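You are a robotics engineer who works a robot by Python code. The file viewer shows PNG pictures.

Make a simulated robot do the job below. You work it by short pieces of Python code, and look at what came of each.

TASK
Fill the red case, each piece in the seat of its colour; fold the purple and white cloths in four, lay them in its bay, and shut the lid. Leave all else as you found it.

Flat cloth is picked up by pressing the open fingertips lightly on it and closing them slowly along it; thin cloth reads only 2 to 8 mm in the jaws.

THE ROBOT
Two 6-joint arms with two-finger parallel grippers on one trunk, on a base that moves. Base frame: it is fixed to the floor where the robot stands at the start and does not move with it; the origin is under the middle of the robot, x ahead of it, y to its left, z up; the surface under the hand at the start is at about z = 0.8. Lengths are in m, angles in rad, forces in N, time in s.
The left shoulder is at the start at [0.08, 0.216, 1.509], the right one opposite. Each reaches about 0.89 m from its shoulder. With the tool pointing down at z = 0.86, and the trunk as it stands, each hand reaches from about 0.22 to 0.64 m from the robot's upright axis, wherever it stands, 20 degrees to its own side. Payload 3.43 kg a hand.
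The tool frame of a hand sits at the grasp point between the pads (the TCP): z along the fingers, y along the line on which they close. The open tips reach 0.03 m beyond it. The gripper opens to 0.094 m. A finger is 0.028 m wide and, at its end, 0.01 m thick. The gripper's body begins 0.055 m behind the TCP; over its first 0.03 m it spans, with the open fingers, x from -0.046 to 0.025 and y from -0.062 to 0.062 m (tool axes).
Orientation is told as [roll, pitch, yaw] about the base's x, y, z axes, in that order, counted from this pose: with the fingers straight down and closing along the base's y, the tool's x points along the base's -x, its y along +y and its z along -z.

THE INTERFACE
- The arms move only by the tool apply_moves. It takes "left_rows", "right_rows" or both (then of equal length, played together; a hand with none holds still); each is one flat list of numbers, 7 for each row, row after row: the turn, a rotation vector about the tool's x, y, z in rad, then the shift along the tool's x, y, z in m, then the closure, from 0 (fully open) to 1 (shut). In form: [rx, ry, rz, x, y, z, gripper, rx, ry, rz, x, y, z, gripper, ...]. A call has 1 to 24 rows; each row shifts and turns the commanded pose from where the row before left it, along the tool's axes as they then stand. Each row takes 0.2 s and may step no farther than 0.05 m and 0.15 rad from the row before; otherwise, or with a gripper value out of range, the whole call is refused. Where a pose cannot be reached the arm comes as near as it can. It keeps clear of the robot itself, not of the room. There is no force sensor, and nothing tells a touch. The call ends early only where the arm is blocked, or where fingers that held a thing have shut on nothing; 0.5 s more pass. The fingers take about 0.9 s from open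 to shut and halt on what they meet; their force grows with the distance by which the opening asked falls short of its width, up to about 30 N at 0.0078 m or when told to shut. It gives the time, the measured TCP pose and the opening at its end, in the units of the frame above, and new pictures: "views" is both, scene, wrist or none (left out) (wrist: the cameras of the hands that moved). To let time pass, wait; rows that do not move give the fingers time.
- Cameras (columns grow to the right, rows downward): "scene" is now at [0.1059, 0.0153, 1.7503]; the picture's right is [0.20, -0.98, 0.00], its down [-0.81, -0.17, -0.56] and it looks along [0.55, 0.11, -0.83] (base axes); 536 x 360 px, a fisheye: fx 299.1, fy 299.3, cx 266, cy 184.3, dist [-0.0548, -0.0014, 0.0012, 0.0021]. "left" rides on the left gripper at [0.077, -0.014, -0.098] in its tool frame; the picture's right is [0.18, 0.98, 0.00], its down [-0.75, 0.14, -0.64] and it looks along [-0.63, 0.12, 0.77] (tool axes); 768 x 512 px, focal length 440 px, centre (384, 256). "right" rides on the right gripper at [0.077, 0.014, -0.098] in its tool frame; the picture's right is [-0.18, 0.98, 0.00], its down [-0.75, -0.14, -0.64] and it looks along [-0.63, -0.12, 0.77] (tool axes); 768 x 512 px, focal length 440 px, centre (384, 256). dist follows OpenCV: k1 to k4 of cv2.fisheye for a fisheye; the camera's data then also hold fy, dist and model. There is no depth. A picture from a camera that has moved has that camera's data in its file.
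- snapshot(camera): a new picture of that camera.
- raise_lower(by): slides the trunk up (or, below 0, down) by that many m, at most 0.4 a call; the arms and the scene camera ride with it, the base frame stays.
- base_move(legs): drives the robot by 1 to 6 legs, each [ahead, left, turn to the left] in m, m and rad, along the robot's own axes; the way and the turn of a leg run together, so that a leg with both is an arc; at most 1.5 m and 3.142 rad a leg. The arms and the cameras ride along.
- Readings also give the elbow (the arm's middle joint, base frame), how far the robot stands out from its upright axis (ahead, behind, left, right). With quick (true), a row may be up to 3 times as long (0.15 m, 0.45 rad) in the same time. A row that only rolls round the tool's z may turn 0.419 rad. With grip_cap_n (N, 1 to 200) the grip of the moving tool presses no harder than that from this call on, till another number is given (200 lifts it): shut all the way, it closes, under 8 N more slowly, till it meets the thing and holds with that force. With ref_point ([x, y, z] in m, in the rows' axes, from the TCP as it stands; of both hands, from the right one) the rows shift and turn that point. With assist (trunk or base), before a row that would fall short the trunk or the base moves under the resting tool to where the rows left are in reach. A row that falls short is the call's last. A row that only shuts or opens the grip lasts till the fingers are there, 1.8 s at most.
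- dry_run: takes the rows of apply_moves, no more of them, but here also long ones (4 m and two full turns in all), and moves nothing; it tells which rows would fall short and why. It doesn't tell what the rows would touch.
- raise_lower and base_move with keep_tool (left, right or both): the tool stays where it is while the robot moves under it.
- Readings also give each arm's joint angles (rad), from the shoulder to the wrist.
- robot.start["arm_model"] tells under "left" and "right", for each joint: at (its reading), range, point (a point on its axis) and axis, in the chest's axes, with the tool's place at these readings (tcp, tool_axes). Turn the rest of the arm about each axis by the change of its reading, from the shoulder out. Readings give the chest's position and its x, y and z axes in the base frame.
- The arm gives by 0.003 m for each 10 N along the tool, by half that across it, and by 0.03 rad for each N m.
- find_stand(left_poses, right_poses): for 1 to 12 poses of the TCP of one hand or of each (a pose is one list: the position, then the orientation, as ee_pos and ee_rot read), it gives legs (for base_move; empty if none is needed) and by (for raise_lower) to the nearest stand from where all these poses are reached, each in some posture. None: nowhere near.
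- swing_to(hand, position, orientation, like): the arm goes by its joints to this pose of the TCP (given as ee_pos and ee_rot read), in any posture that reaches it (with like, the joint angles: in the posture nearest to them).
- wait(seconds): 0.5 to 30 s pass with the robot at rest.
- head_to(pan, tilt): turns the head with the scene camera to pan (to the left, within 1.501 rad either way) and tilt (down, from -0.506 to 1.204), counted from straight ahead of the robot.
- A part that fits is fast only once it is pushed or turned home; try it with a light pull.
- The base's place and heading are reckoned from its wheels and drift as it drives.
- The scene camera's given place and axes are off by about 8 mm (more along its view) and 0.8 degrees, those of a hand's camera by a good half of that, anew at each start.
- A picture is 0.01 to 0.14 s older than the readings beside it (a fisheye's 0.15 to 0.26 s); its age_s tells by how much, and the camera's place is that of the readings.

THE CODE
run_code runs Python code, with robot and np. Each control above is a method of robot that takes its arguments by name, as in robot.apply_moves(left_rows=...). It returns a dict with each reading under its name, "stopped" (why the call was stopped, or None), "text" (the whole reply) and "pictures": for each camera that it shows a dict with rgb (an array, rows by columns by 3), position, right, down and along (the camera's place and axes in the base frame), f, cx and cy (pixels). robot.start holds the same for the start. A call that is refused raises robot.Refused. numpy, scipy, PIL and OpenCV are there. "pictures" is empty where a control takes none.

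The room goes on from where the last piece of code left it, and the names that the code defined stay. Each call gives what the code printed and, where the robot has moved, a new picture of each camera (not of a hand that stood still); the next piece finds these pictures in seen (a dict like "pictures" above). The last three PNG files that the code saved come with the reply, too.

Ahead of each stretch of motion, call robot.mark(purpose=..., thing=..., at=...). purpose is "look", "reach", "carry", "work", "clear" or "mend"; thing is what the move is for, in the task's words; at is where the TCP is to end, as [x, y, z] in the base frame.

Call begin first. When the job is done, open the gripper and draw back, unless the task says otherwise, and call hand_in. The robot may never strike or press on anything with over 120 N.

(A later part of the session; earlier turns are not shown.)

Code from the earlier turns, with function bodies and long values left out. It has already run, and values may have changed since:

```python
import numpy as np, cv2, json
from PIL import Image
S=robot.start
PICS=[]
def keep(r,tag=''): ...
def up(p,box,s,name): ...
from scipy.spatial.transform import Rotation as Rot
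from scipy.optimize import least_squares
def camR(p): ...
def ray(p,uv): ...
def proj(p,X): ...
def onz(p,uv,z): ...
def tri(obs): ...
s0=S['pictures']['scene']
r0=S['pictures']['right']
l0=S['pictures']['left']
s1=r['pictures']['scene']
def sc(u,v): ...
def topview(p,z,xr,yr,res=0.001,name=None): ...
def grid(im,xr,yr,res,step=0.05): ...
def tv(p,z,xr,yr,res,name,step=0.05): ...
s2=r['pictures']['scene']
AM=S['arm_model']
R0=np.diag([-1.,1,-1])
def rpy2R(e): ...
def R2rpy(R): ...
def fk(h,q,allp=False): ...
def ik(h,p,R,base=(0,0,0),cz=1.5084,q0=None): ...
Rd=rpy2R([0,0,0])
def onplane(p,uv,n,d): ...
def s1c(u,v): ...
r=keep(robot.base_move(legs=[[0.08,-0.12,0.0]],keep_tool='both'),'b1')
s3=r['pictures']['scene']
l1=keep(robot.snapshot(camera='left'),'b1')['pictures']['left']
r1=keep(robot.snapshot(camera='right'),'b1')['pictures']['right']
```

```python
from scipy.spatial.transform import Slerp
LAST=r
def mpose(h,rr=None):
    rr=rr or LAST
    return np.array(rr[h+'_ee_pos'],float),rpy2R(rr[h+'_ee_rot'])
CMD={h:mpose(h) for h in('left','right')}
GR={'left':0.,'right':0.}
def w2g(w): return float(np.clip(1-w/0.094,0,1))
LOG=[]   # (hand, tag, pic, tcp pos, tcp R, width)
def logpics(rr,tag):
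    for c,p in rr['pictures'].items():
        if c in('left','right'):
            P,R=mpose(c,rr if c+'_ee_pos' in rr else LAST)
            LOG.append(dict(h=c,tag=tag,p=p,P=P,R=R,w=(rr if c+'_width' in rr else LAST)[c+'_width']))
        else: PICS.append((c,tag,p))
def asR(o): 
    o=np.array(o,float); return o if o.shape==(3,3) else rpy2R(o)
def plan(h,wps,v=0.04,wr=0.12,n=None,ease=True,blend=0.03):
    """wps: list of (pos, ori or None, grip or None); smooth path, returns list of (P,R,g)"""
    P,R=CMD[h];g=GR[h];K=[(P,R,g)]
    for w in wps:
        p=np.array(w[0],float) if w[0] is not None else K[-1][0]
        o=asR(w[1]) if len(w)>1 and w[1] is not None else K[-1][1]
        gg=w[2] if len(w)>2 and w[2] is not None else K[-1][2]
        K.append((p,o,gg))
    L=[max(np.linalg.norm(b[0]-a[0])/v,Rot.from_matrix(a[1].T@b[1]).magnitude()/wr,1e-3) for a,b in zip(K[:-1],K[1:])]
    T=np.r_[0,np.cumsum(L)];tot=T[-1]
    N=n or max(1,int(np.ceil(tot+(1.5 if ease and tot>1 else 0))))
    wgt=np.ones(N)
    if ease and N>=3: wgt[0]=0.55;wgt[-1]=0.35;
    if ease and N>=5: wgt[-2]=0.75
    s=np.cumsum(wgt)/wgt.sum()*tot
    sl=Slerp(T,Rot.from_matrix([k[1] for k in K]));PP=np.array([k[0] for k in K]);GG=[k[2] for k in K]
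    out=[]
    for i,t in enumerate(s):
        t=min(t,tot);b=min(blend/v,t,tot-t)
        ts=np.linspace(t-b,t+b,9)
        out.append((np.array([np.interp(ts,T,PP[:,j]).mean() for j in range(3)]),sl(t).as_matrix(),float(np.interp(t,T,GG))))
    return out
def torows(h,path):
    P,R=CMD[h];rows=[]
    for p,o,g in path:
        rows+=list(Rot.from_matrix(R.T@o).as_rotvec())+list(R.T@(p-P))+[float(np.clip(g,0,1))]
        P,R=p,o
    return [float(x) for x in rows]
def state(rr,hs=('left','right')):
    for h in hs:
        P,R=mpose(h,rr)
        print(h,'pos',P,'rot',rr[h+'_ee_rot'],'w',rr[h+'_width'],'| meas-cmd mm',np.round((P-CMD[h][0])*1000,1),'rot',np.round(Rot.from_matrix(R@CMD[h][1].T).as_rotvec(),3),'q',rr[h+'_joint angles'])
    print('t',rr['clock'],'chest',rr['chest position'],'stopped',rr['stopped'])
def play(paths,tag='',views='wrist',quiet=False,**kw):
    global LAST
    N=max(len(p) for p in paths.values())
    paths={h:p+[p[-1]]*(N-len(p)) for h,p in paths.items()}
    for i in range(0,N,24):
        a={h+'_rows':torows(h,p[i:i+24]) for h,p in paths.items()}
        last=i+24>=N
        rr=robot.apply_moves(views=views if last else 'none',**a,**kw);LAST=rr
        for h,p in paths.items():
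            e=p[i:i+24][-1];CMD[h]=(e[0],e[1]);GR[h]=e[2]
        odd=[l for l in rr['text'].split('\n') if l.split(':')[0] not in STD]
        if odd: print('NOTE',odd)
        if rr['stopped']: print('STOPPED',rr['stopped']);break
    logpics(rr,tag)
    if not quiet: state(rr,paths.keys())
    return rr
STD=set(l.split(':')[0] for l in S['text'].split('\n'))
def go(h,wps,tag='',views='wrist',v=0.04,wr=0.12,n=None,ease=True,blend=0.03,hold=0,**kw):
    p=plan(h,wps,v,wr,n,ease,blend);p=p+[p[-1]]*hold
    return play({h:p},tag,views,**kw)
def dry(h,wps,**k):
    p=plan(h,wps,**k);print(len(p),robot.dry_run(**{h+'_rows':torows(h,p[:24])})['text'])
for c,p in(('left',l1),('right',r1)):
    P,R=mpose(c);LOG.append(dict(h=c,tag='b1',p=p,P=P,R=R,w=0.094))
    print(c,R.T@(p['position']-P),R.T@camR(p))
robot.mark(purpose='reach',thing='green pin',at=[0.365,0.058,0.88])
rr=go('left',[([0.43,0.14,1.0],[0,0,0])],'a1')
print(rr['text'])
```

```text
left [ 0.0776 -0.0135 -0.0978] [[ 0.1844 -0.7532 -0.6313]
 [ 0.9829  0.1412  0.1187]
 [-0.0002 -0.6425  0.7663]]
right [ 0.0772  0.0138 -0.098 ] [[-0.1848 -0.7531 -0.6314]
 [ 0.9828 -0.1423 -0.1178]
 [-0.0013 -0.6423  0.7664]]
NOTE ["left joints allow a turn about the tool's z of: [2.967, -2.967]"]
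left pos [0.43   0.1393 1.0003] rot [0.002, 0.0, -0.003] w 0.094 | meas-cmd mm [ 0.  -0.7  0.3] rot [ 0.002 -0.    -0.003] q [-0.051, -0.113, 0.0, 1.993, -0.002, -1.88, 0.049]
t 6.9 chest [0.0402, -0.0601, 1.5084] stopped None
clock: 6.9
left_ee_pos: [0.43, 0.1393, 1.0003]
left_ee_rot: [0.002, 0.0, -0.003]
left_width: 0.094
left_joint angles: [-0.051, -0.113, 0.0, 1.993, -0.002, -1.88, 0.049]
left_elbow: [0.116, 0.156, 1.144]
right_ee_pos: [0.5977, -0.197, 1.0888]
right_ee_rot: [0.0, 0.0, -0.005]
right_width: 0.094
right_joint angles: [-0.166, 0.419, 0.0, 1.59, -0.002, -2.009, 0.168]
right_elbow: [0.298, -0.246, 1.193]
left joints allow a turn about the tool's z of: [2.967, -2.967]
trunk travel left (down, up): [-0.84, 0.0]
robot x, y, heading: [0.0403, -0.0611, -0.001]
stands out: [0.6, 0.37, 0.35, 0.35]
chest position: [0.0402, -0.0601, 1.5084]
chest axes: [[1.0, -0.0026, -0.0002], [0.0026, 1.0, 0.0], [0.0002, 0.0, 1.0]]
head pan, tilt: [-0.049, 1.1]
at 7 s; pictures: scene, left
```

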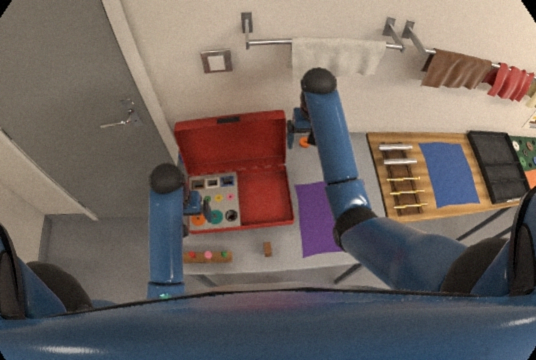

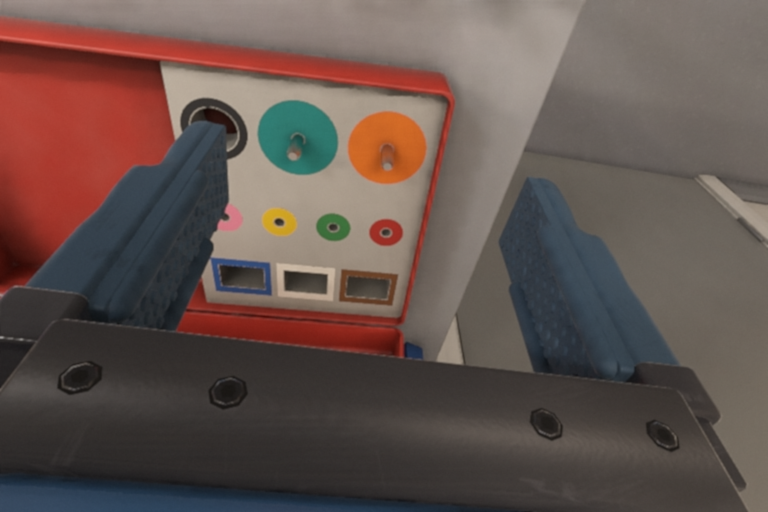

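```python
STD|={"left joints allow a turn about the tool's z of","right joints allow a turn about the tool's z of"}
robot.mark(purpose='reach',thing='pink pin',at=[0.357,0.107,0.87])
rr=go('left',[([0.375,0.14,0.975],[0,0,-0.8],w2g(0.07))],'a2',wr=0.13)
```

```text
left pos [0.3752 0.1398 0.975 ] rot [0.002, 0.0, -0.801] w 0.0709 | meas-cmd mm [ 0.2 -0.2 -0. ] rot [ 0.001 -0.001 -0.001] q [-0.059, -0.278, 0.0, 2.059, 0.0, -1.78, -0.74]
t 8.8 chest [0.0401, -0.06, 1.5084] stopped None
at 9 s; pictures: scene, left
```

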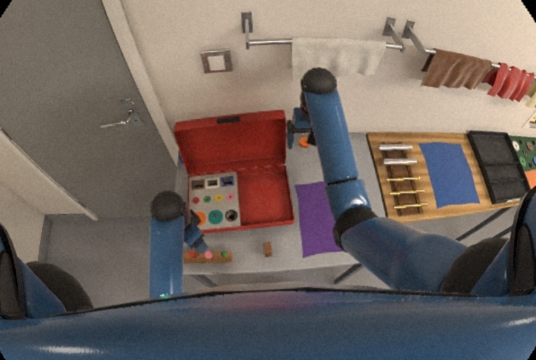

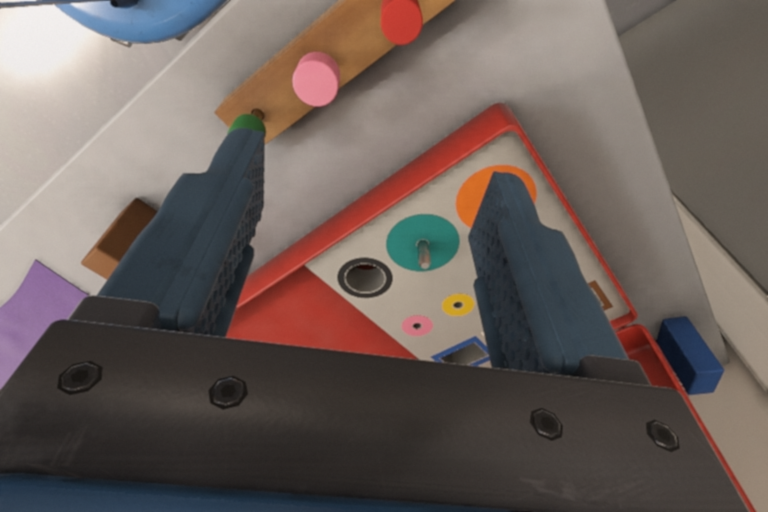

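```python
def L(tag,h=None):
    return [e for e in LOG if e['tag']==tag and (h is None or e['h']==h)][-1]
def P_(tag,h=None): return L(tag,h)['p']
a1=P_('a1');a2=P_('a2');lb=P_('b1','left')
print('yellow hole',tri([(a1,(279,222)),(a2,(458,305))]),tri([(a1,(279,222)),(lb,(107,114))]))
print('teal post top',tri([(a1,(294,155)),(a2,(425,266))]))
print('case corner',tri([(a1,(452,101)),(a2,(516,124))]))
def s3c(u,v): return (100+(u+.5)/3.6-.5,40+(v+.5)/3.6-.5)
print('pink top',tri([(a2,(315,83)),(s3,s3c(389,773))]))
for z in(0.8,0.82,0.84,0.86):print(z,onz(a2,(315,83),z),onz(a2,(401,24),z),onz(a2,(36,261),z))
up(a2,(180,0,480,200),4,'c1.png');up(a1,(160,60,460,330),4,'c2.png')
```

```text
yellow hole (array([0.5638, 0.0824, 0.8187]), array([0.0002, 0.0002])) (array([0.5543, 0.0845, 0.8301]), array([0.0007, 0.0007]))
teal post top (array([0.4885, 0.0945, 0.8475]), array([0.0001, 0.0001]))
case corner (array([0.4477, 0.1883, 0.8168]), array([0.0006, 0.0006]))
pink top (array([0.359 , 0.109 , 0.8337]), array([0.004, 0.004]))
0.8 [0.3612 0.0991 0.8   ] [0.3645 0.1599 0.8   ] [ 0.3377 -0.1808  0.8   ]
0.82 [0.3575 0.1054 0.82  ] [0.3605 0.1618 0.82  ] [ 0.3357 -0.1539  0.82  ]
0.84 [0.3538 0.1118 0.84  ] [0.3566 0.1637 0.84  ] [ 0.3337 -0.1271  0.84  ]
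0.86 [0.3501 0.1181 0.86  ] [0.3526 0.1656 0.86  ] [ 0.3318 -0.1002  0.86  ]
at 9 s; pictures: c1.png, c2.png
```

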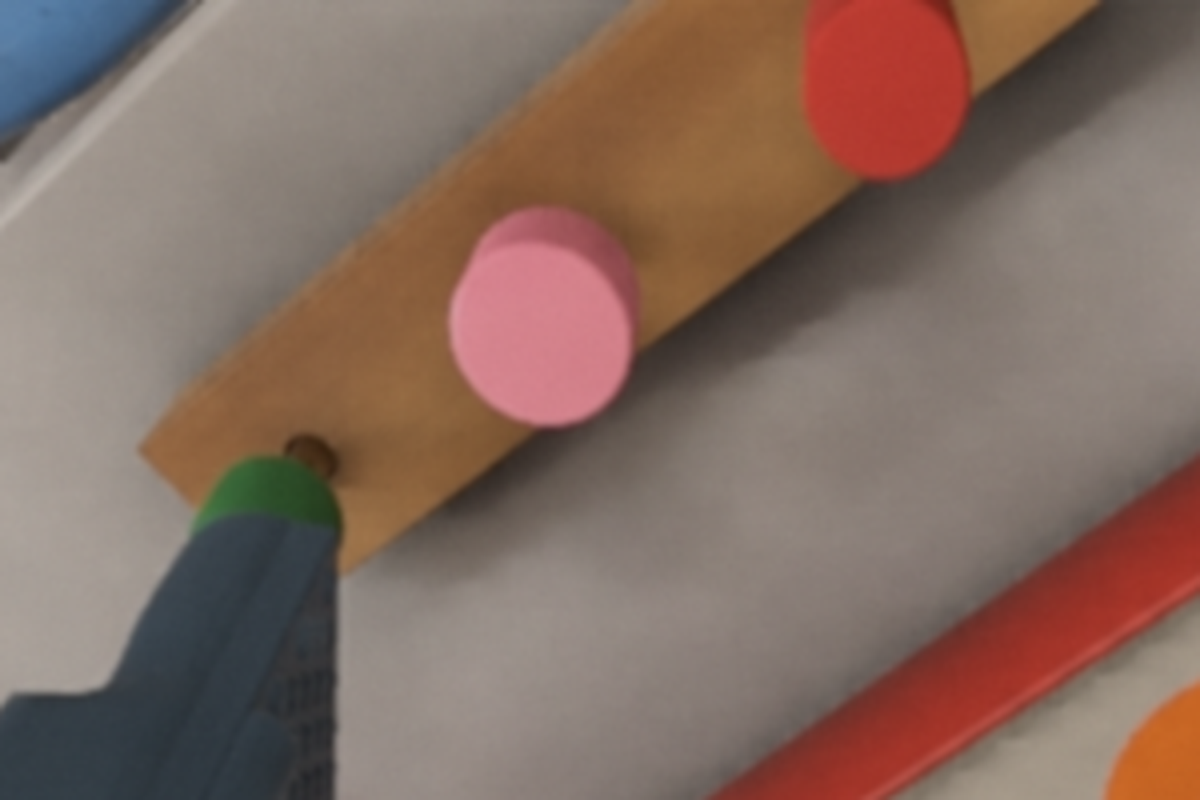

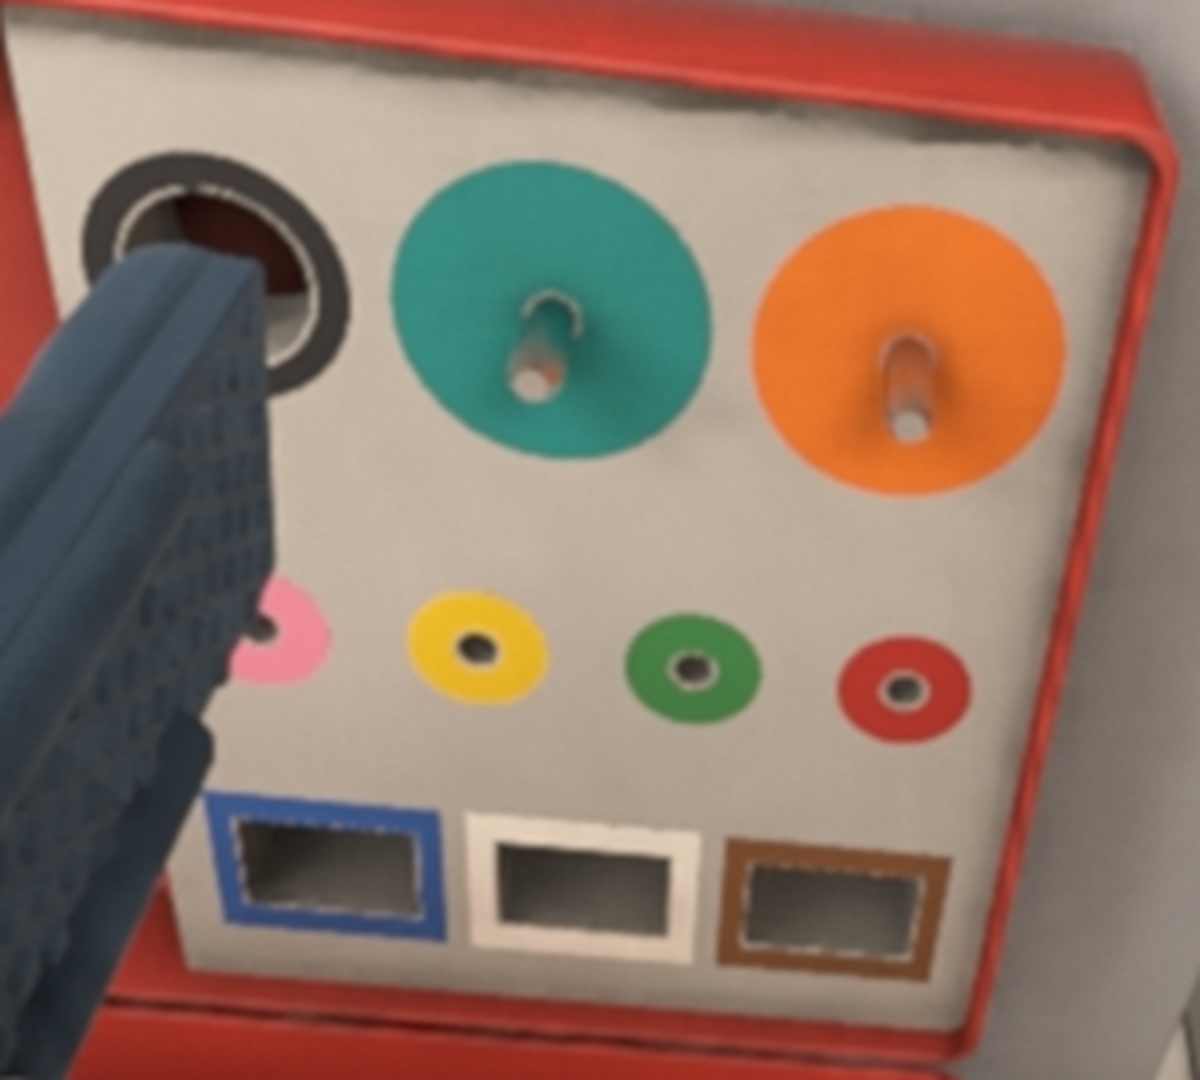

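```python
rr=go('left',[([0.356,0.125,0.92],[0,0,-np.pi/2],w2g(0.05))],'a3',wr=0.13)
```

```text
left pos [0.3565 0.1244 0.9194] rot [0.002, 0.005, -1.569] w 0.05 | meas-cmd mm [ 0.5 -0.6 -0.6] rot [ 0.005 -0.002  0.002] q [-0.131, -0.325, 0.0, 1.922, -0.005, -1.597, -1.435]
t 10.7 chest [0.0402, -0.06, 1.5084] stopped None
at 11 s; pictures: scene, left
```

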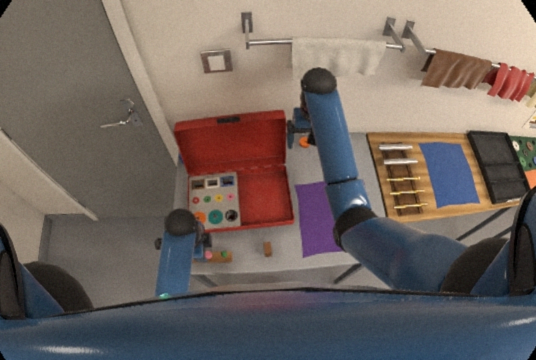

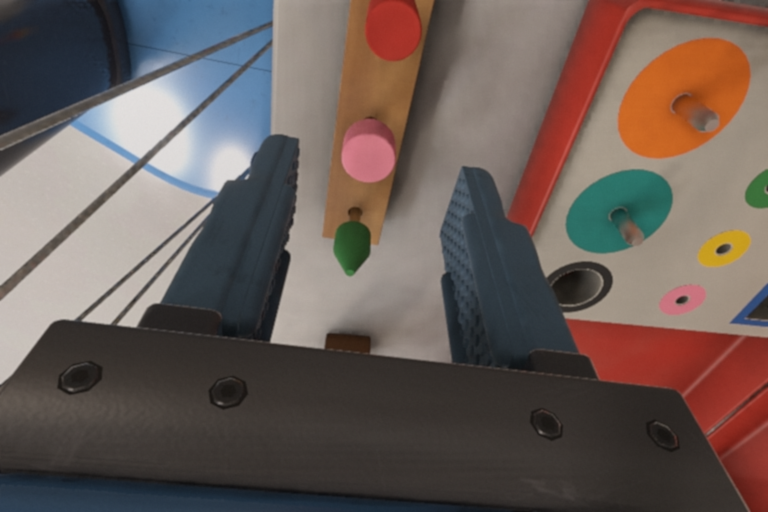

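```python
for e in LOG:
    p=e['p'];print(e['h'],e['tag'],e['R'].T@(p['position']-e['P']),Rot.from_matrix(e['R'].T@camR(p)).as_rotvec(),p['f'])
from scipy.ndimage import map_coordinates, gaussian_filter
CAL={'left':np.zeros(6),'right':np.zeros(6)}   # t (cam axes), rotvec (cam axes)
def ortho(M):
    U,_,V=np.linalg.svd(M);return U@V
def corr(e,cal=None,d=None):
    p=e['p'];c=CAL[e['h']] if cal is None else cal
    R=ortho(camR(p));pos=np.array(p['position'])+R@c[:3];R=R@Rot.from_rotvec(c[3:]).as_matrix()
    if d is None: d=e.get('d')
    if d is not None:
        Rd_=Rot.from_rotvec(d[3:]).as_matrix();pos=e['P']+Rd_@(pos-e['P'])+d[:3];R=Rd_@R
    q=dict(p);q.update(position=pos,right=R[:,0],down=R[:,1],along=R[:,2]);return q
def C(tag,h=None): return corr(L(tag,h))
def samp(img,uv):
    return np.stack([map_coordinates(img[...,k],[uv[...,1],uv[...,0]],order=1,mode='nearest') for k in range(3)],-1)
def fimg(p):
    if 'fl' not in p: p['fl']=gaussian_filter(p['rgb'].astype(float),(0.6,0.6,0))
    return p['fl']
HUE={'orange':(15,35),'teal':(155,190),'pink':(330,360),'yellow':(38,58),'green':(95,150),'red':(-12,12),'blue':(205,235),'brown':(12,38)}
def hsv(c):
    return cv2.cvtColor((np.atleast_2d(c)[None]/255.).astype(np.float32),cv2.COLOR_RGB2HSV)[0]
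def iscol(c,name):
    h,s,v=hsv(c).T
    if name=='plate': return (s<0.3)&(v>0.4)&((h<60)|(h>330))
    if name=='black': return (v<0.36)&((h<60)|(h>300)|(s<0.15))
    if name=='white': return (s<0.25)&(v>0.6)
    if name=='any': return np.ones(len(h),bool)
    lo,hi=HUE[name];return (((h-lo)%360)<=hi-lo)&(s>0.28)
def edges(p,A,B,cin,cout,n=25,mind=20):
    """A,B: Nx2 image points inside/outside; returns subpixel crossings"""
    img=fimg(p);t=np.linspace(0,1,n);uv=A[:,None]+(B-A)[:,None]*t[None,:,None]
    ok=(uv[...,0].min(1)>1)&(uv[...,0].max(1)<img.shape[1]-2)&(uv[...,1].min(1)>1)&(uv[...,1].max(1)<img.shape[0]-2)
    c=samp(img,uv);ci=c[:,:3].mean(1);co=c[:,-3:].mean(1)
    ok&=iscol(ci,cin)&iscol(co,cout)&(np.linalg.norm(co-ci,axis=1)>mind)
    d=co-ci;f=np.einsum('ntk,nk->nt',c-ci[:,None],d)/np.maximum((d*d).sum(1),1)[:,None]
    out=[];idx=[]
    for i in np.where(ok)[0]:
        k=np.where((f[i,:-1]<.5)&(f[i,1:]>=.5))[0]
        if len(k)!=1 or f[i].min()<-.3 or f[i].max()>1.3: continue
        k=k[0];s=(k+(.5-f[i,k])/(f[i,k+1]-f[i,k]))/(n-1);out.append(A[i]+(B[i]-A[i])*s);idx.append(i)
    return np.array(out).reshape(-1,2),np.array(idx,int)
def circ(c,r,z,n=48):
    th=np.linspace(0,2*np.pi,n,endpoint=False);return np.c_[c[0]+r*np.cos(th),c[1]+r*np.sin(th),np.full(n,z)]
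def rays(p,uv):
    d=np.c_[(uv[:,0]-p['cx'])/p['f'],(uv[:,1]-p['cy'])/p['f'],np.ones(len(uv))]@camR(p).T
    return d
def onzs(p,uv,z):
    d=rays(p,uv);return p['position']+d*((z-p['position'][2])/d[:,2])[:,None]
def fitc(Q):
    A=np.c_[2*Q[:,:2],np.ones(len(Q))];s=np.linalg.lstsq(A,(Q[:,:2]**2).sum(1),rcond=None)[0]
    return s[:2],np.sqrt(s[2]+s[0]**2+s[1]**2)
def disc_edges(p,name,c,r,z,w=0.004,it=3,cout='plate'):
    uv=np.zeros((0,2))
    for k in range(it):
        uv,_=edges(p,proj(p,circ(c,r-w,z)),proj(p,circ(c,r+w,z)),name,cout)
        if len(uv)<8: return uv,None,None
        c,r2=fitc(onzs(p,uv,z));w=max(w*0.75,0.0022)
        if abs(r2-r)<0.002: r=r2
    return uv,c,r
ZP=0.819
seeds={'a1':{'orange':(387,147),'teal':(298,137),'yellow':(279,222),'green':(333,227),'red':(386,232),'pink':(225,217),'black':(214,129)},
'a2':{'orange':(497,197),'teal':(422,243),'yellow':(458,305),'pink':(417,325),'black':(365,277)},
'a3':{'orange':(685,102),'teal':(620,214),'yellow':(725,249),'pink':(682,300),'black':(577,287)},
'b1':{'yellow':(107,114),'pink':(49,107),'green':(163,120),'orange':(193,26),'teal':(98,14)}}
RAD={'orange':0.025,'teal':0.025,'yellow':0.013,'green':0.013,'red':0.013,'pink':0.013,'black':0.021}
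DE={}
for t,sd in seeds.items():
    p=C(t,'left')
    for nme,uv in sd.items():
        e,c,rad=disc_edges(p,nme,onz(p,uv,ZP)[:2],RAD[nme],ZP,w=0.004 if nme!='black' else 0.003)
        DE[t,nme]=e;print(t,nme,len(e),c,rad)
```

```text
left b1 [ 0.0776 -0.0135 -0.0978] [-0.5809 -0.4817  1.325 ] 439.7
right b1 [ 0.0772  0.0138 -0.098 ] [-0.5068 -0.6089  1.6772] 439.7
left a1 [ 0.0776 -0.0134 -0.0979] [-0.5808 -0.4819  1.3246] 439.7
left a2 [ 0.0778 -0.0142 -0.0979] [-0.5801 -0.4819  1.3249] 439.7
left a3 [ 0.0779 -0.0149 -0.0979] [-0.5796 -0.4823  1.3252] 439.7
a1 orange 48 [0.488  0.1534] 0.026884204990621233
a1 teal 48 [0.4917 0.0927] 0.026883885014013842
a1 yellow 48 [0.5633 0.0824] 0.013053867181602435
a1 green 48 [0.5608 0.1241] 0.013301820780734651
a1 red 48 [0.5583 0.1658] 0.013191160664613635
a1 pink 26 [0.566  0.0406] 0.013490927067747276
a1 black 35 [0.4951 0.0373] 0.02168291037762043
a2 orange 32 [0.4881 0.1537] 0.027001707671436646
a2 teal 46 [0.4914 0.093 ] 0.02687725423133078
a2 yellow 44 [0.5632 0.0827] 0.013097637464103855
a2 pink 48 [0.5654 0.0409] 0.013551071917669097
a2 black 48 [0.4944 0.0376] 0.02154540014084005
a3 orange 0 None None
a3 teal 0 None None
a3 yellow 48 [0.5649 0.0815] 0.013508313927103999
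a3 pink 48 [0.567  0.0391] 0.013828360118712808
a3 black 34 [0.4947 0.0366] 0.02188285831944792
b1 yellow 48 [0.5601 0.0783] 0.013096899198599144
b1 pink 48 [0.5626 0.0368] 0.01348257281269235
b1 green 43 [0.5576 0.1198] 0.013253232110785695
b1 orange 32 [0.4852 0.1487] 0.02675485123145642
b1 teal 28 [0.4888 0.0885] 0.02677215590765438
at 11 s; pictures: none, as the robot has not moved
```

```python
def snap(h,tag):
    rr=robot.snapshot(camera=h);logpics(rr,tag);return rr['pictures'][h]
r2=snap('right','r2')
def shift(pa,pb,box):
    x0,y0,x1,y1=box
    g=lambda p:cv2.GaussianBlur(cv2.cvtColor(p['rgb'],cv2.COLOR_RGB2GRAY).astype(np.float32),(0,0),1)
    A=g(pa)[y0:y1,x0:x1];B=g(pb)[y0:y1,x0:x1]
    W=np.eye(2,3,dtype=np.float32);cv2.findTransformECC(A,B,W,cv2.MOTION_TRANSLATION);return W[:,2]
for box in[(340,180,420,250),(200,100,300,178)]:
    print(shift(r0,r1,box),shift(r1,r2,box))
for p in(r0,r1,r2): print(p['position'],p['along'],p['right'],proj(p,[0.79,-0.24,0.81]))
for p in(l0,l1): print(p['position'],p['along'],p['right'],proj(p,[0.563,0.082,0.82]))
print(shift(l0,l1,(20,80,150,140)))
```

```text
[0.1279 0.5293] [ 0.5978 -0.1478]
[-0.1981  0.5928] [ 0.6602 -0.147 ]
[ 0.5203 -0.181   1.1875] [ 0.6313 -0.1192 -0.7663] [ 0.1851  0.9827 -0.0003] [[376.513  226.7173]]
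[ 0.5202 -0.182   1.187 ] [ 0.631  -0.1212 -0.7662] [ 0.1877  0.9822 -0.0007] [[378.2815 226.8801]]
[ 0.5205 -0.1828  1.187 ] [ 0.631  -0.1209 -0.7663] [ 0.188   0.9822 -0.0002] [[378.8651 226.6511]]
[0.3913 0.2622 1.1438] [ 0.6316  0.1188 -0.7661] [-0.1836  0.983   0.001 ] [[109.7828 119.5658]]
[0.3918 0.2612 1.1436] [ 0.6317  0.1168 -0.7663] [-0.1815  0.9834  0.0002] [[111.9838 119.8526]]
[0.4419 0.6007]
at 11 s; pictures: none, as the robot has not moved
```

```python
p=C('a3','left')
for nme,uv in (('orange',(682,103)),('teal',(620,212))):
    e,c,rad=disc_edges(p,nme,{'orange':(0.488,0.1535),'teal':(0.4917,0.0927)}[nme],0.0269,ZP);DE['a3',nme]=e;print(len(e),c,rad)
DISC={'orange':[0.488,0.1534,0.0269],'teal':[0.4917,0.0927,0.0269],'yellow':[0.5633,0.0824,0.013],'green':[0.5608,0.1241,0.0133],'red':[0.5583,0.1658,0.0132],'pink':[0.566,0.0406,0.0135],'black':[0.4951,0.0373,0.0216]}
def ba(DE,h='left',extra=None,nx=0,x_extra=None,sd=(0.0003,0.0007),freef=False):
    tags=sorted(set(t for t,n in DE));names=list(DISC)
    es={t:L(t,h) for t in tags}
    x0=np.r_[CAL[h],ZP,np.array([DISC[n] for n in names]).ravel(),np.zeros(6*len(tags)),x_extra if x_extra is not None else []]
    nd=7+3*len(names);ne=nd+6*len(tags)
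    def f(x,parts=False):
        cal=x[:6];z=x[6];D=x[7:nd].reshape(-1,3);dd=x[nd:ne].reshape(-1,6)
        res=[cal[:3]/0.004,cal[3:]/0.007,(dd[:,:3]/sd[0]).ravel(),(dd[:,3:]/sd[1]).ravel()];pr={}
        for i,t in enumerate(tags):
            p=corr(es[t],cal,dd[i])
            for j,n in enumerate(names):
                uv=DE.get((t,n))
                if uv is None or len(uv)<8: continue
                Q=onzs(p,uv,z);dep=(Q-p['position'])@p['along']
                rres=(np.linalg.norm(Q[:,:2]-D[j,:2],axis=1)-D[j,2])/dep*p['f']
                res.append(rres/0.6);pr[t,n]=rres
        if extra: res.append(extra(cal,x[ne:]))
        return pr if parts else np.concatenate(res)
    s=least_squares(f,x0,x_scale=0.001,loss='soft_l1',f_scale=2.)
    cov=np.linalg.inv(s.jac.T@s.jac);sg=np.sqrt(np.diag(cov));x=s.x
    print('cal',x[:6],'+-',sg[:6],'z',x[6],sg[6],'cost',s.cost)
    for j,n in enumerate(names): print(n,x[7+3*j:10+3*j],sg[7+3*j:9+3*j])
    for i,t in enumerate(tags): print(t,np.round(x[nd+6*i:nd+6*i+6]*1000,2),{n:round(float(np.sqrt((v**2).mean())),2) for (tt,n),v in f(x,True).items() if tt==t})
    return x,names,tags,ne
x,names,tags,ne=ba(DE)
im=np.hstack([cv2.resize(P_('a3')['rgb'][110:310,200:320],None,fx=5,fy=5,interpolation=cv2.INTER_CUBIC),cv2.resize(P_('a3')['rgb'][140:340,420:540],None,fx=5,fy=5,interpolation=cv2.INTER_CUBIC)])
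Image.fromarray(im).save('c1.png')
up(P_('a3'),(300,0,460,290),4,'c2.png')
```

```text
48 [0.4888 0.154 ] 0.0275249135129056
45 [0.4918 0.0926] 0.027411591759212334
cal [ 0.0041  0.0001  0.0002 -0.0078 -0.001  -0.0015] +- [0.0003 0.0026 0.0031 0.0012 0.0021 0.0024] z 0.8308972796962861 0.004059826978197217 cost 31.607959551605347
orange [0.4841 0.1565 0.0259] [0.0005 0.0005]
teal [0.4876 0.0983 0.0259] [0.0006 0.0006]
yellow [0.5567 0.0882 0.0127] [0.0008 0.0008]
green [0.5543 0.1284 0.0128] [0.0007 0.0007]
red [0.5519 0.1685 0.0127] [0.0007 0.0007]
pink [0.5592 0.048  0.0131] [0.0009 0.0009]
black [0.4907 0.0451 0.0208] [0.0008 0.0007]
a1 [-0.08  0.16 -0.17  0.49  0.33 -0.53] {'orange': 0.12, 'teal': 0.09, 'yellow': 0.15, 'green': 0.07, 'red': 0.06, 'pink': 0.12, 'black': 0.09}
a2 [-0.1  -0.3  -0.05 -0.13  0.03 -0.61] {'orange': 0.12, 'teal': 0.12, 'yellow': 0.17, 'pink': 0.08, 'black': 0.13}
a3 [ 0.12  0.11  0.07 -0.26  0.22  3.44] {'orange': 0.17, 'teal': 0.15, 'yellow': 0.21, 'pink': 0.17, 'black': 0.17}
b1 [ 0.06  0.    0.14 -0.14 -0.06 -0.25] {'orange': 0.09, 'teal': 0.08, 'yellow': 0.09, 'green': 0.1, 'pink': 0.12}
at 11 s; pictures: c1.png, c2.png
```

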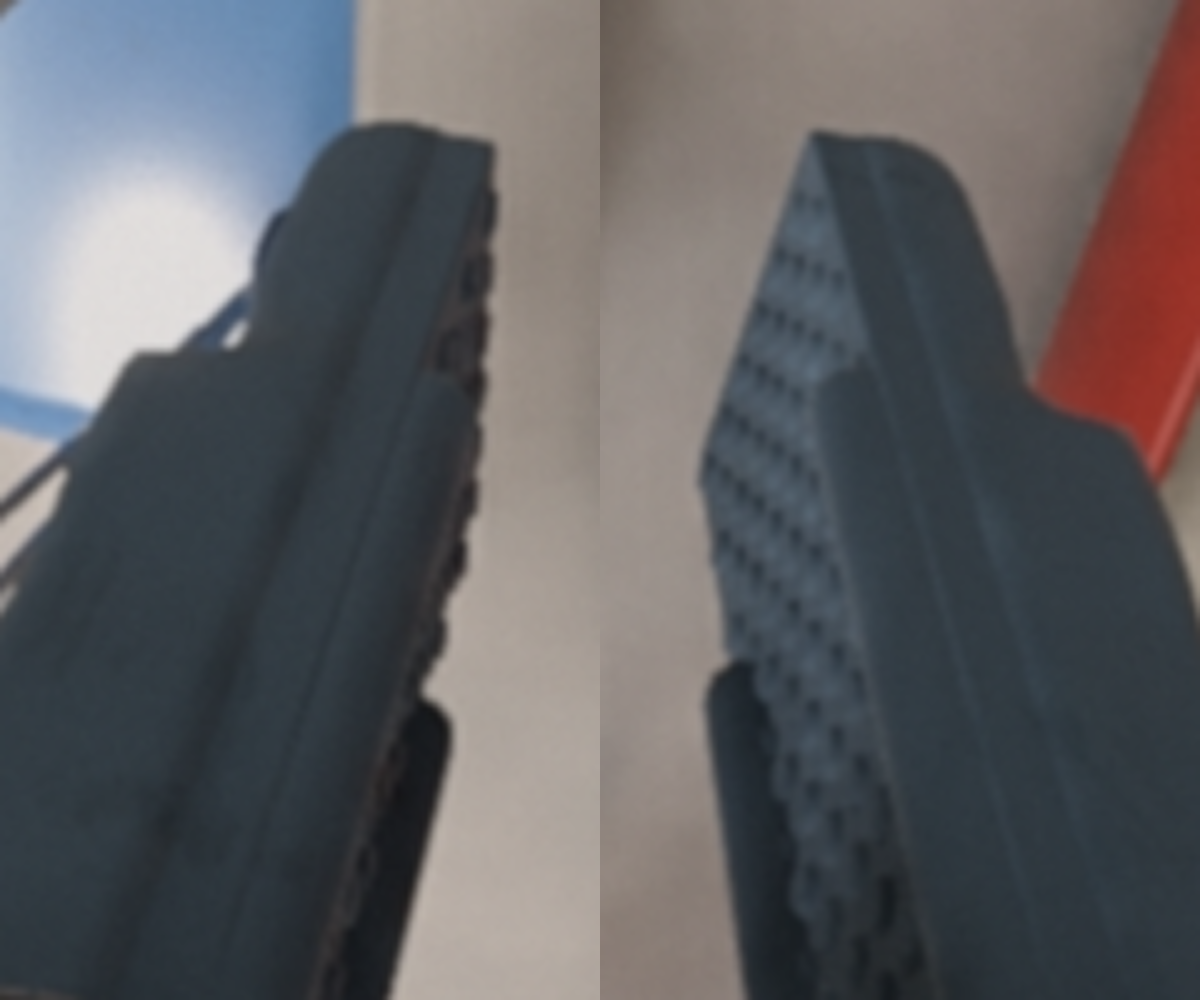

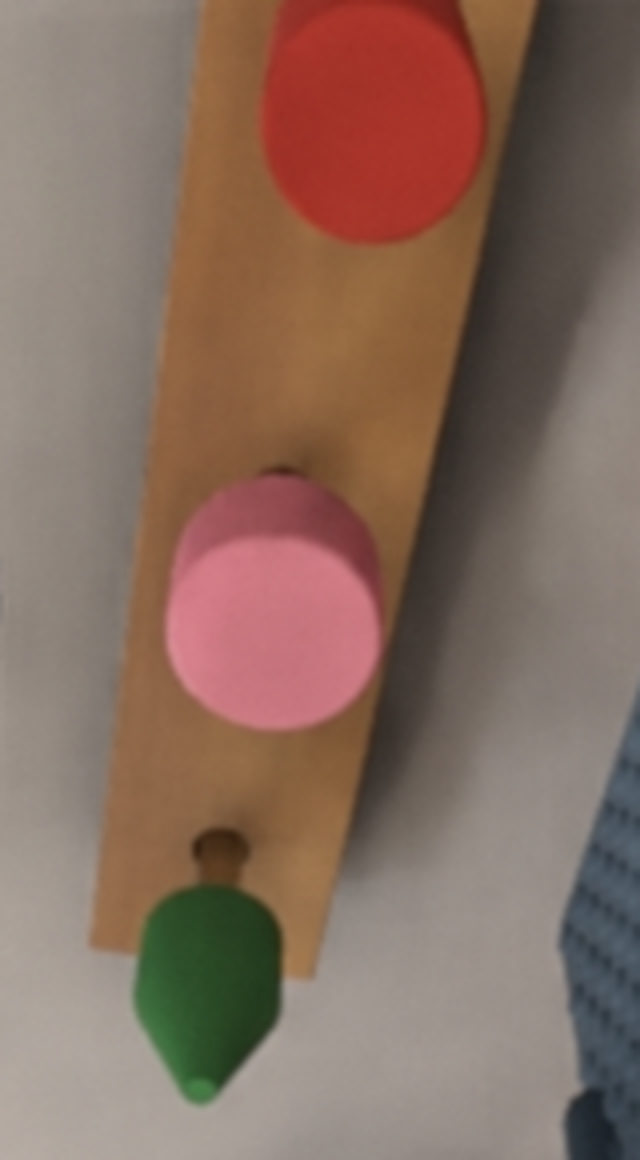

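```python
def crop(p,cx,cy,hw=20,s=8,marks=None,gain=1.0):
    x0,y0=int(cx)-hw,int(cy)-hw
    rgb=np.pad(p['rgb'],((200,200),(200,200),(0,0)))
    im=cv2.resize(np.clip(rgb[y0+200:y0+200+2*hw,x0+200:x0+200+2*hw]*gain,0,255).astype(np.uint8),None,fx=s,fy=s,interpolation=cv2.INTER_CUBIC)
    st=10 if hw<=45 else 20
    for u in range((x0//st+1)*st,x0+2*hw,st):
        X=int((u-x0+.5)*s);cv2.line(im,(X,0),(X,6),(255,255,0),1);cv2.putText(im,str(u),(X-12,17),0,0.36,(255,255,0),1)
    for v in range((y0//st+1)*st,y0+2*hw,st):
        Y=int((v-y0+.5)*s);cv2.line(im,(0,Y),(6,Y),(255,255,0),1);cv2.putText(im,str(v),(8,Y+4),0,0.36,(255,255,0),1)
    if marks is not None:
        for u,v in np.atleast_2d(marks): cv2.circle(im,(int(round((u-x0+.5)*s-.5)),int(round((v-y0+.5)*s-.5))),1,(0,255,255),-1)
    return im
def sheet(ims,nc,name):
    while len(ims)%nc: ims.append(np.zeros_like(ims[0]))
    Image.fromarray(np.vstack([np.hstack(ims[i:i+nc]) for i in range(0,len(ims),nc)])).save(name)
FT=[('a1',-1,'n',(224.5,125.5)),('a1',1,'n',(527,178)),('a1',1,'f',(499,242)),('a2',-1,'n',(265,133)),('a2',1,'n',(493.5,172)),('a2',1,'f',(469,238)),('a3',-1,'n',(298.4,138.8)),('a3',1,'n',(462,165.8)),('a3',1,'f',(439.6,234.6)),('b1',-1,'n',(224.5,125.5)),('b1',1,'n',(527,178)),('b1',1,'f',(499,242))]
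sheet([crop(P_(t,'left'),*uv,hw=15,s=10,marks=uv,gain=1.5) for t,_,_,uv in FT],3,'c1.png')
SC=[(79.5,377.5),(227.5,391.5),(546.5,423.5),(662.5,435)]
def screw(p,uv,rr=26):
    g=cv2.cvtColor(p['rgb'],cv2.COLOR_RGB2GRAY).astype(float);x0,y0=int(uv[0])-rr,int(uv[1])-rr
    return g[y0:y0+2*rr,x0:x0+2*rr]
sheet([crop(P_('a1'),*uv,hw=26,s=10,marks=uv,gain=2.5) for uv in SC],2,'c2.png')
```

```text
at 11 s; pictures: c1.png, c2.png
```

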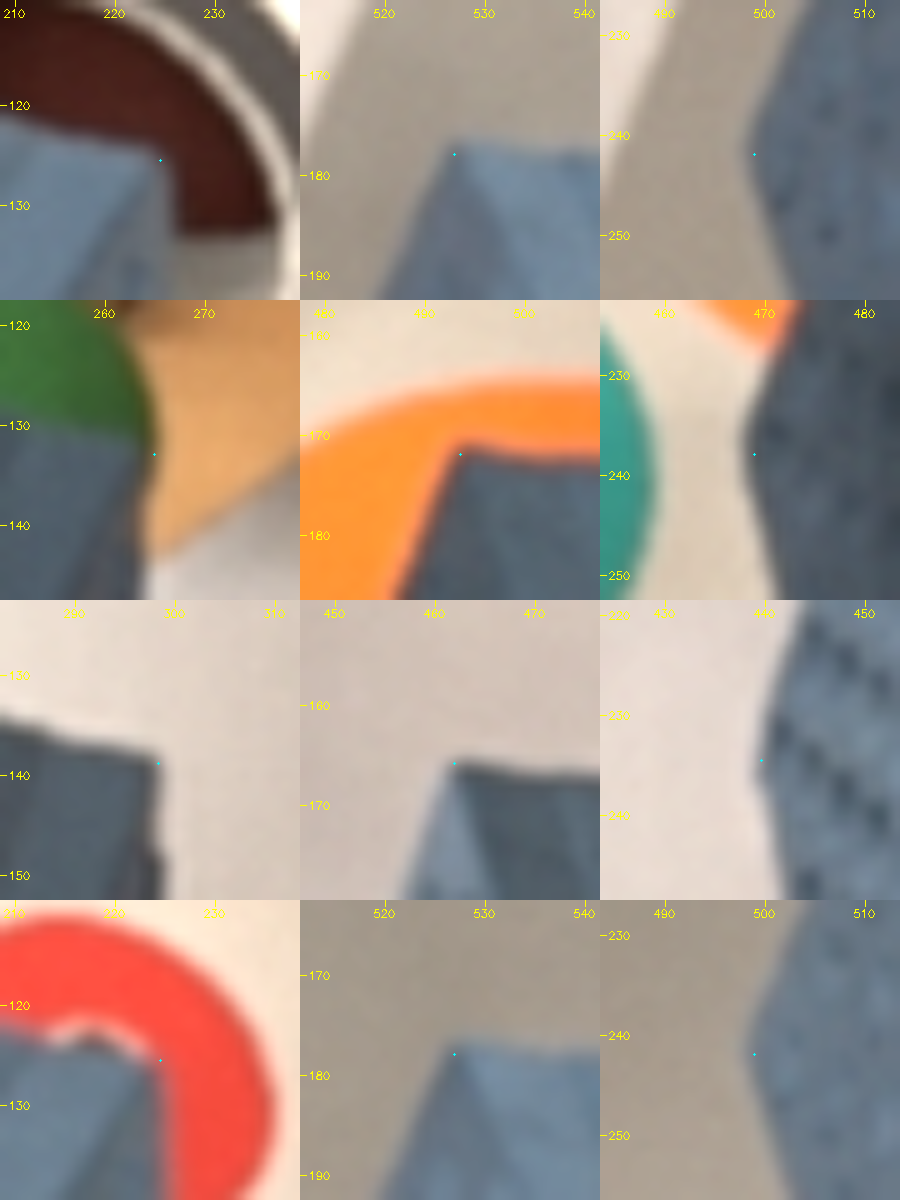

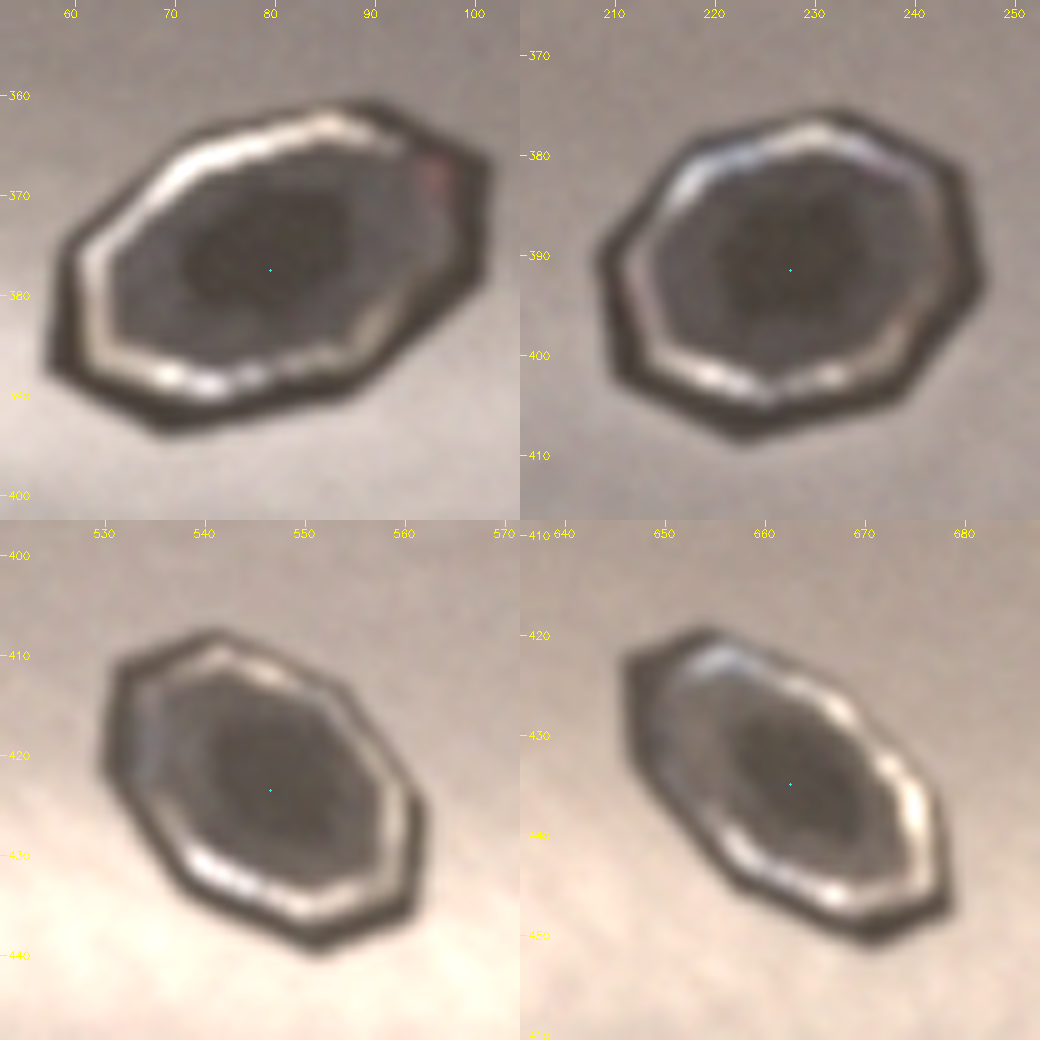

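```python
es=[e for e in LOG if e['h']=='left']
A=np.vstack([np.hstack([e['R'],np.eye(3)[:,:2]]) for e in es]);b=np.concatenate([e['p']['position']-e['P'] for e in es])
sol=np.linalg.lstsq(A,b,rcond=None)[0];print(sol)
MR={'left':Rot.from_matrix([e['R'].T@ortho(camR(e['p'])) for e in es]).mean().as_matrix()}
MT={'left':np.array([0.0771,-0.0141,-0.0979])}
MT['left']=sol[:3].copy();MT['right']=MT['left']*[1,-1,1]
Mi=np.diag([1,-1,1.]);MR['right']=Mi@MR['left']@np.diag([-1,1,1.]);print(MR)
def toolcam(h,cal=None):
    c=CAL[h] if cal is None else cal;R=MR[h]@Rot.from_rotvec(c[3:]).as_matrix()
    return dict(position=MT[h]+MR[h]@c[:3],right=R[:,0],down=R[:,1],along=R[:,2],f=439.7,cx=384.,cy=256.)
def toolpose(e):
    p=e['p'];R=ortho(camR(p))@MR[e['h']].T;return np.array(p['position'])-R@MT[e['h']],R
FT=[(0.094,-1,1,(225.0,124.7)),(0.094,1,1,(526.6,176.3)),(0.094,1,-1,(497.6,241.3)),(0.0709,-1,1,(264.8,132)),(0.0709,1,1,(493,170.6)),(0.0709,1,-1,(467.4,237)),(0.05,-1,1,(298.7,138.2)),(0.05,1,1,(461.4,165.3)),(0.05,1,-1,(439,235))]
SC=np.array([(79.3,377.3),(227.5,392),(545.8,423.6),(662.3,435.1)])
def extraL(cal,y,verbose=False):
    p=toolcam('left',cal);xn,dl,zt,a,b,sx,sz=y
    r1=np.array([proj(p,[xn*k,s*(w/2+dl),zt])[0]-uv for w,s,k,uv in FT])
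    r2=proj(p,[[sx,-a,sz],[sx,-b,sz],[sx,b,sz],[sx,a,sz]])-SC
    if verbose: print(r1,r2)
    return np.r_[r1.ravel()/0.6,r2.ravel()/0.4,(zt-0.03)/0.0007,dl/0.001,(xn-0.0135)/0.002,(sx-0.02)/0.02]
x,names,tags,ne=ba(DE,extra=extraL,x_extra=[0.0135,0,0.03,0.047,0.026,0.02,-0.065],sd=(0.0004,0.0015));print(x[ne:]);extraL(x[:6],x[ne:],True)
```

```text
[ 0.077  -0.0143 -0.0979 -0.0005  0.0008]
{'left': array([[ 0.1844, -0.7533, -0.6313],
       [ 0.9829,  0.1414,  0.1182],
       [ 0.0002, -0.6423,  0.7665]]), 'right': array([[-0.1844, -0.7533, -0.6313],
       [ 0.9829, -0.1414, -0.1182],
       [-0.0002, -0.6423,  0.7665]])}
cal [ 0.0035 -0.0008  0.0016 -0.0065 -0.0034  0.0028] +- [0.0002 0.0005 0.0008 0.0014 0.0016 0.0009] z 0.8289809031926219 0.0012976611814631048 cost 32.37817603229946
orange [0.4837 0.1556 0.0259] [0.0006 0.0004]
teal [0.4868 0.0974 0.0259] [0.0006 0.0005]
yellow [0.5559 0.087  0.0127] [0.0009 0.0006]
green [0.5537 0.1271 0.0128] [0.0009 0.0005]
red [0.5515 0.1673 0.0127] [0.0008 0.0004]
pink [0.5581 0.0468 0.0131] [0.0009 0.0007]
black [0.4897 0.0442 0.0208] [0.0007 0.0007]
a1 [-0.5   0.18 -0.14  1.06  0.89 -0.78] {'orange': 0.1, 'teal': 0.08, 'yellow': 0.16, 'green': 0.07, 'red': 0.06, 'pink': 0.1, 'black': 0.09}
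a2 [-0.12 -0.06 -0.1  -0.42  0.06 -0.72] {'orange': 0.12, 'teal': 0.11, 'yellow': 0.17, 'pink': 0.08, 'black': 0.12}
a3 [ 0.35 -0.06  0.08 -0.63  1.48  3.93] {'orange': 0.16, 'teal': 0.14, 'yellow': 0.2, 'pink': 0.15, 'black': 0.17}
b1 [ 0.23 -0.05  0.16 -0.29 -0.28 -0.68] {'orange': 0.1, 'teal': 0.08, 'yellow': 0.09, 'green': 0.1, 'pink': 0.11}
[ 0.0139  0.0009  0.0299  0.0394  0.0216  0.0248 -0.0645]
[[ 0.2229  0.8063]
 [ 0.1489 -0.1296]
 [-0.2328  0.5921]
 [-0.5621  0.0618]
 [-0.1092 -0.1186]
 [-0.3815  0.3849]
 [ 0.1694 -0.3192]
 [ 0.3025 -0.0591]
 [ 0.1184 -1.7587]] [[-0.0008 -0.131 ]
 [ 0.0202 -0.0605]
 [ 0.011   0.0578]
 [-0.0346  0.1627]]
at 11 s; pictures: none, as the robot has not moved
```

```python
CAL['left']=x[:6].copy();ZP=x[6]
for j,n in enumerate(names): DISC[n]=list(x[7+3*j:10+3*j])
def add_discs(tag,h='left',names=None,verbose=True):
    p=C(tag,h);out={}
    for n in names or DISC:
        c=DISC[n]
        e,cc,rad=disc_edges(p,n,np.array(c[:2]),c[2],ZP,w=0.003 if n!='black' else 0.0028)
        if cc is not None and len(e)>=20:
            out[tag,n]=e
            if verbose: print(tag,n,len(e),'off mm',np.round((cc-c[:2])*1000,2),'dr',round((rad-c[2])*1000,2))
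    return out
pa=snap('left','a3s');print(pa['position'],P_('a3')['position'],pa['right'],P_('a3')['right'],shift(P_('a3'),pa,(600,30,760,280)))
DE={k:v for k,v in DE.items() if k[0]!='a3'};DE.update(add_discs('a3s'))
XE=x[ne:].copy()
def refit():
    global ZP,XE
    x,names,tags,ne=ba(DE,extra=extraL,x_extra=XE,sd=(0.0004,0.001))
    CAL['left']=x[:6].copy();ZP=x[6];XE=x[ne:].copy()
    for j,n in enumerate(names): DISC[n]=list(x[7+3*j:10+3*j])
    for i,t in enumerate(tags): L(t,'left')['d']=x[ne-6*len(tags)+6*i:ne-6*len(tags)+6*i+6].copy()
refit()
a2=C('a2');a3=C('a3s')
sheet([crop(a2,316,80,40,8),crop(a3,368,150,40,8),crop(a2,401,24,40,8),crop(a3,393,30,40,8)],2,'c1.png')
sheet([crop(a2,250,120,40,8),crop(a3,352,240,40,8)],2,'c2.png')
```

```text
[0.3413 0.2018 1.0177] [0.3413 0.2018 1.0177] [0.9826 0.1857 0.0021] [0.9826 0.1857 0.0021] [0.0078 0.0055]
a3s orange 48 off mm [ 0.03 -0.44] dr 0.07
a3s teal 45 off mm [-0.23 -0.43] dr 0.06
a3s yellow 48 off mm [-0.19 -0.8 ] dr 0.1
a3s pink 48 off mm [-0.34 -0.84] dr 0.04
a3s black 33 off mm [-0.46 -0.39] dr 0.03
cal [ 0.0035 -0.0009  0.0016 -0.0072 -0.0038  0.0028] +- [0.0002 0.0005 0.0008 0.0012 0.0014 0.0009] z 0.8290815370229254 0.001268201559258336 cost 35.00404428337566
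orange [0.4838 0.1555 0.0259] [0.0006 0.0004]
teal [0.4869 0.0974 0.0259] [0.0006 0.0005]
yellow [0.556  0.0869 0.0127] [0.0008 0.0006]
green [0.5538 0.1271 0.0128] [0.0008 0.0005]
red [0.5516 0.1673 0.0127] [0.0008 0.0004]
pink [0.5582 0.0467 0.0131] [0.0008 0.0007]
black [0.4898 0.0441 0.0208] [0.0006 0.0007]
a1 [-0.55  0.22 -0.17  0.66  0.59 -0.71] {'orange': 0.1, 'teal': 0.08, 'yellow': 0.15, 'green': 0.07, 'red': 0.06, 'pink': 0.1, 'black': 0.09}
a2 [-0.1  -0.09 -0.08 -0.11 -0.01 -0.61] {'orange': 0.12, 'teal': 0.11, 'yellow': 0.17, 'pink': 0.08, 'black': 0.12}
a3s [ 0.39 -0.05  0.04 -0.45  0.82  3.62] {'orange': 0.17, 'teal': 0.14, 'yellow': 0.2, 'pink': 0.17, 'black': 0.16}
b1 [ 0.21 -0.07  0.22 -0.25 -0.18 -0.41] {'orange': 0.09, 'teal': 0.08, 'yellow': 0.09, 'green': 0.1, 'pink': 0.11}
at 11 s; pictures: c1.png, c2.png
```

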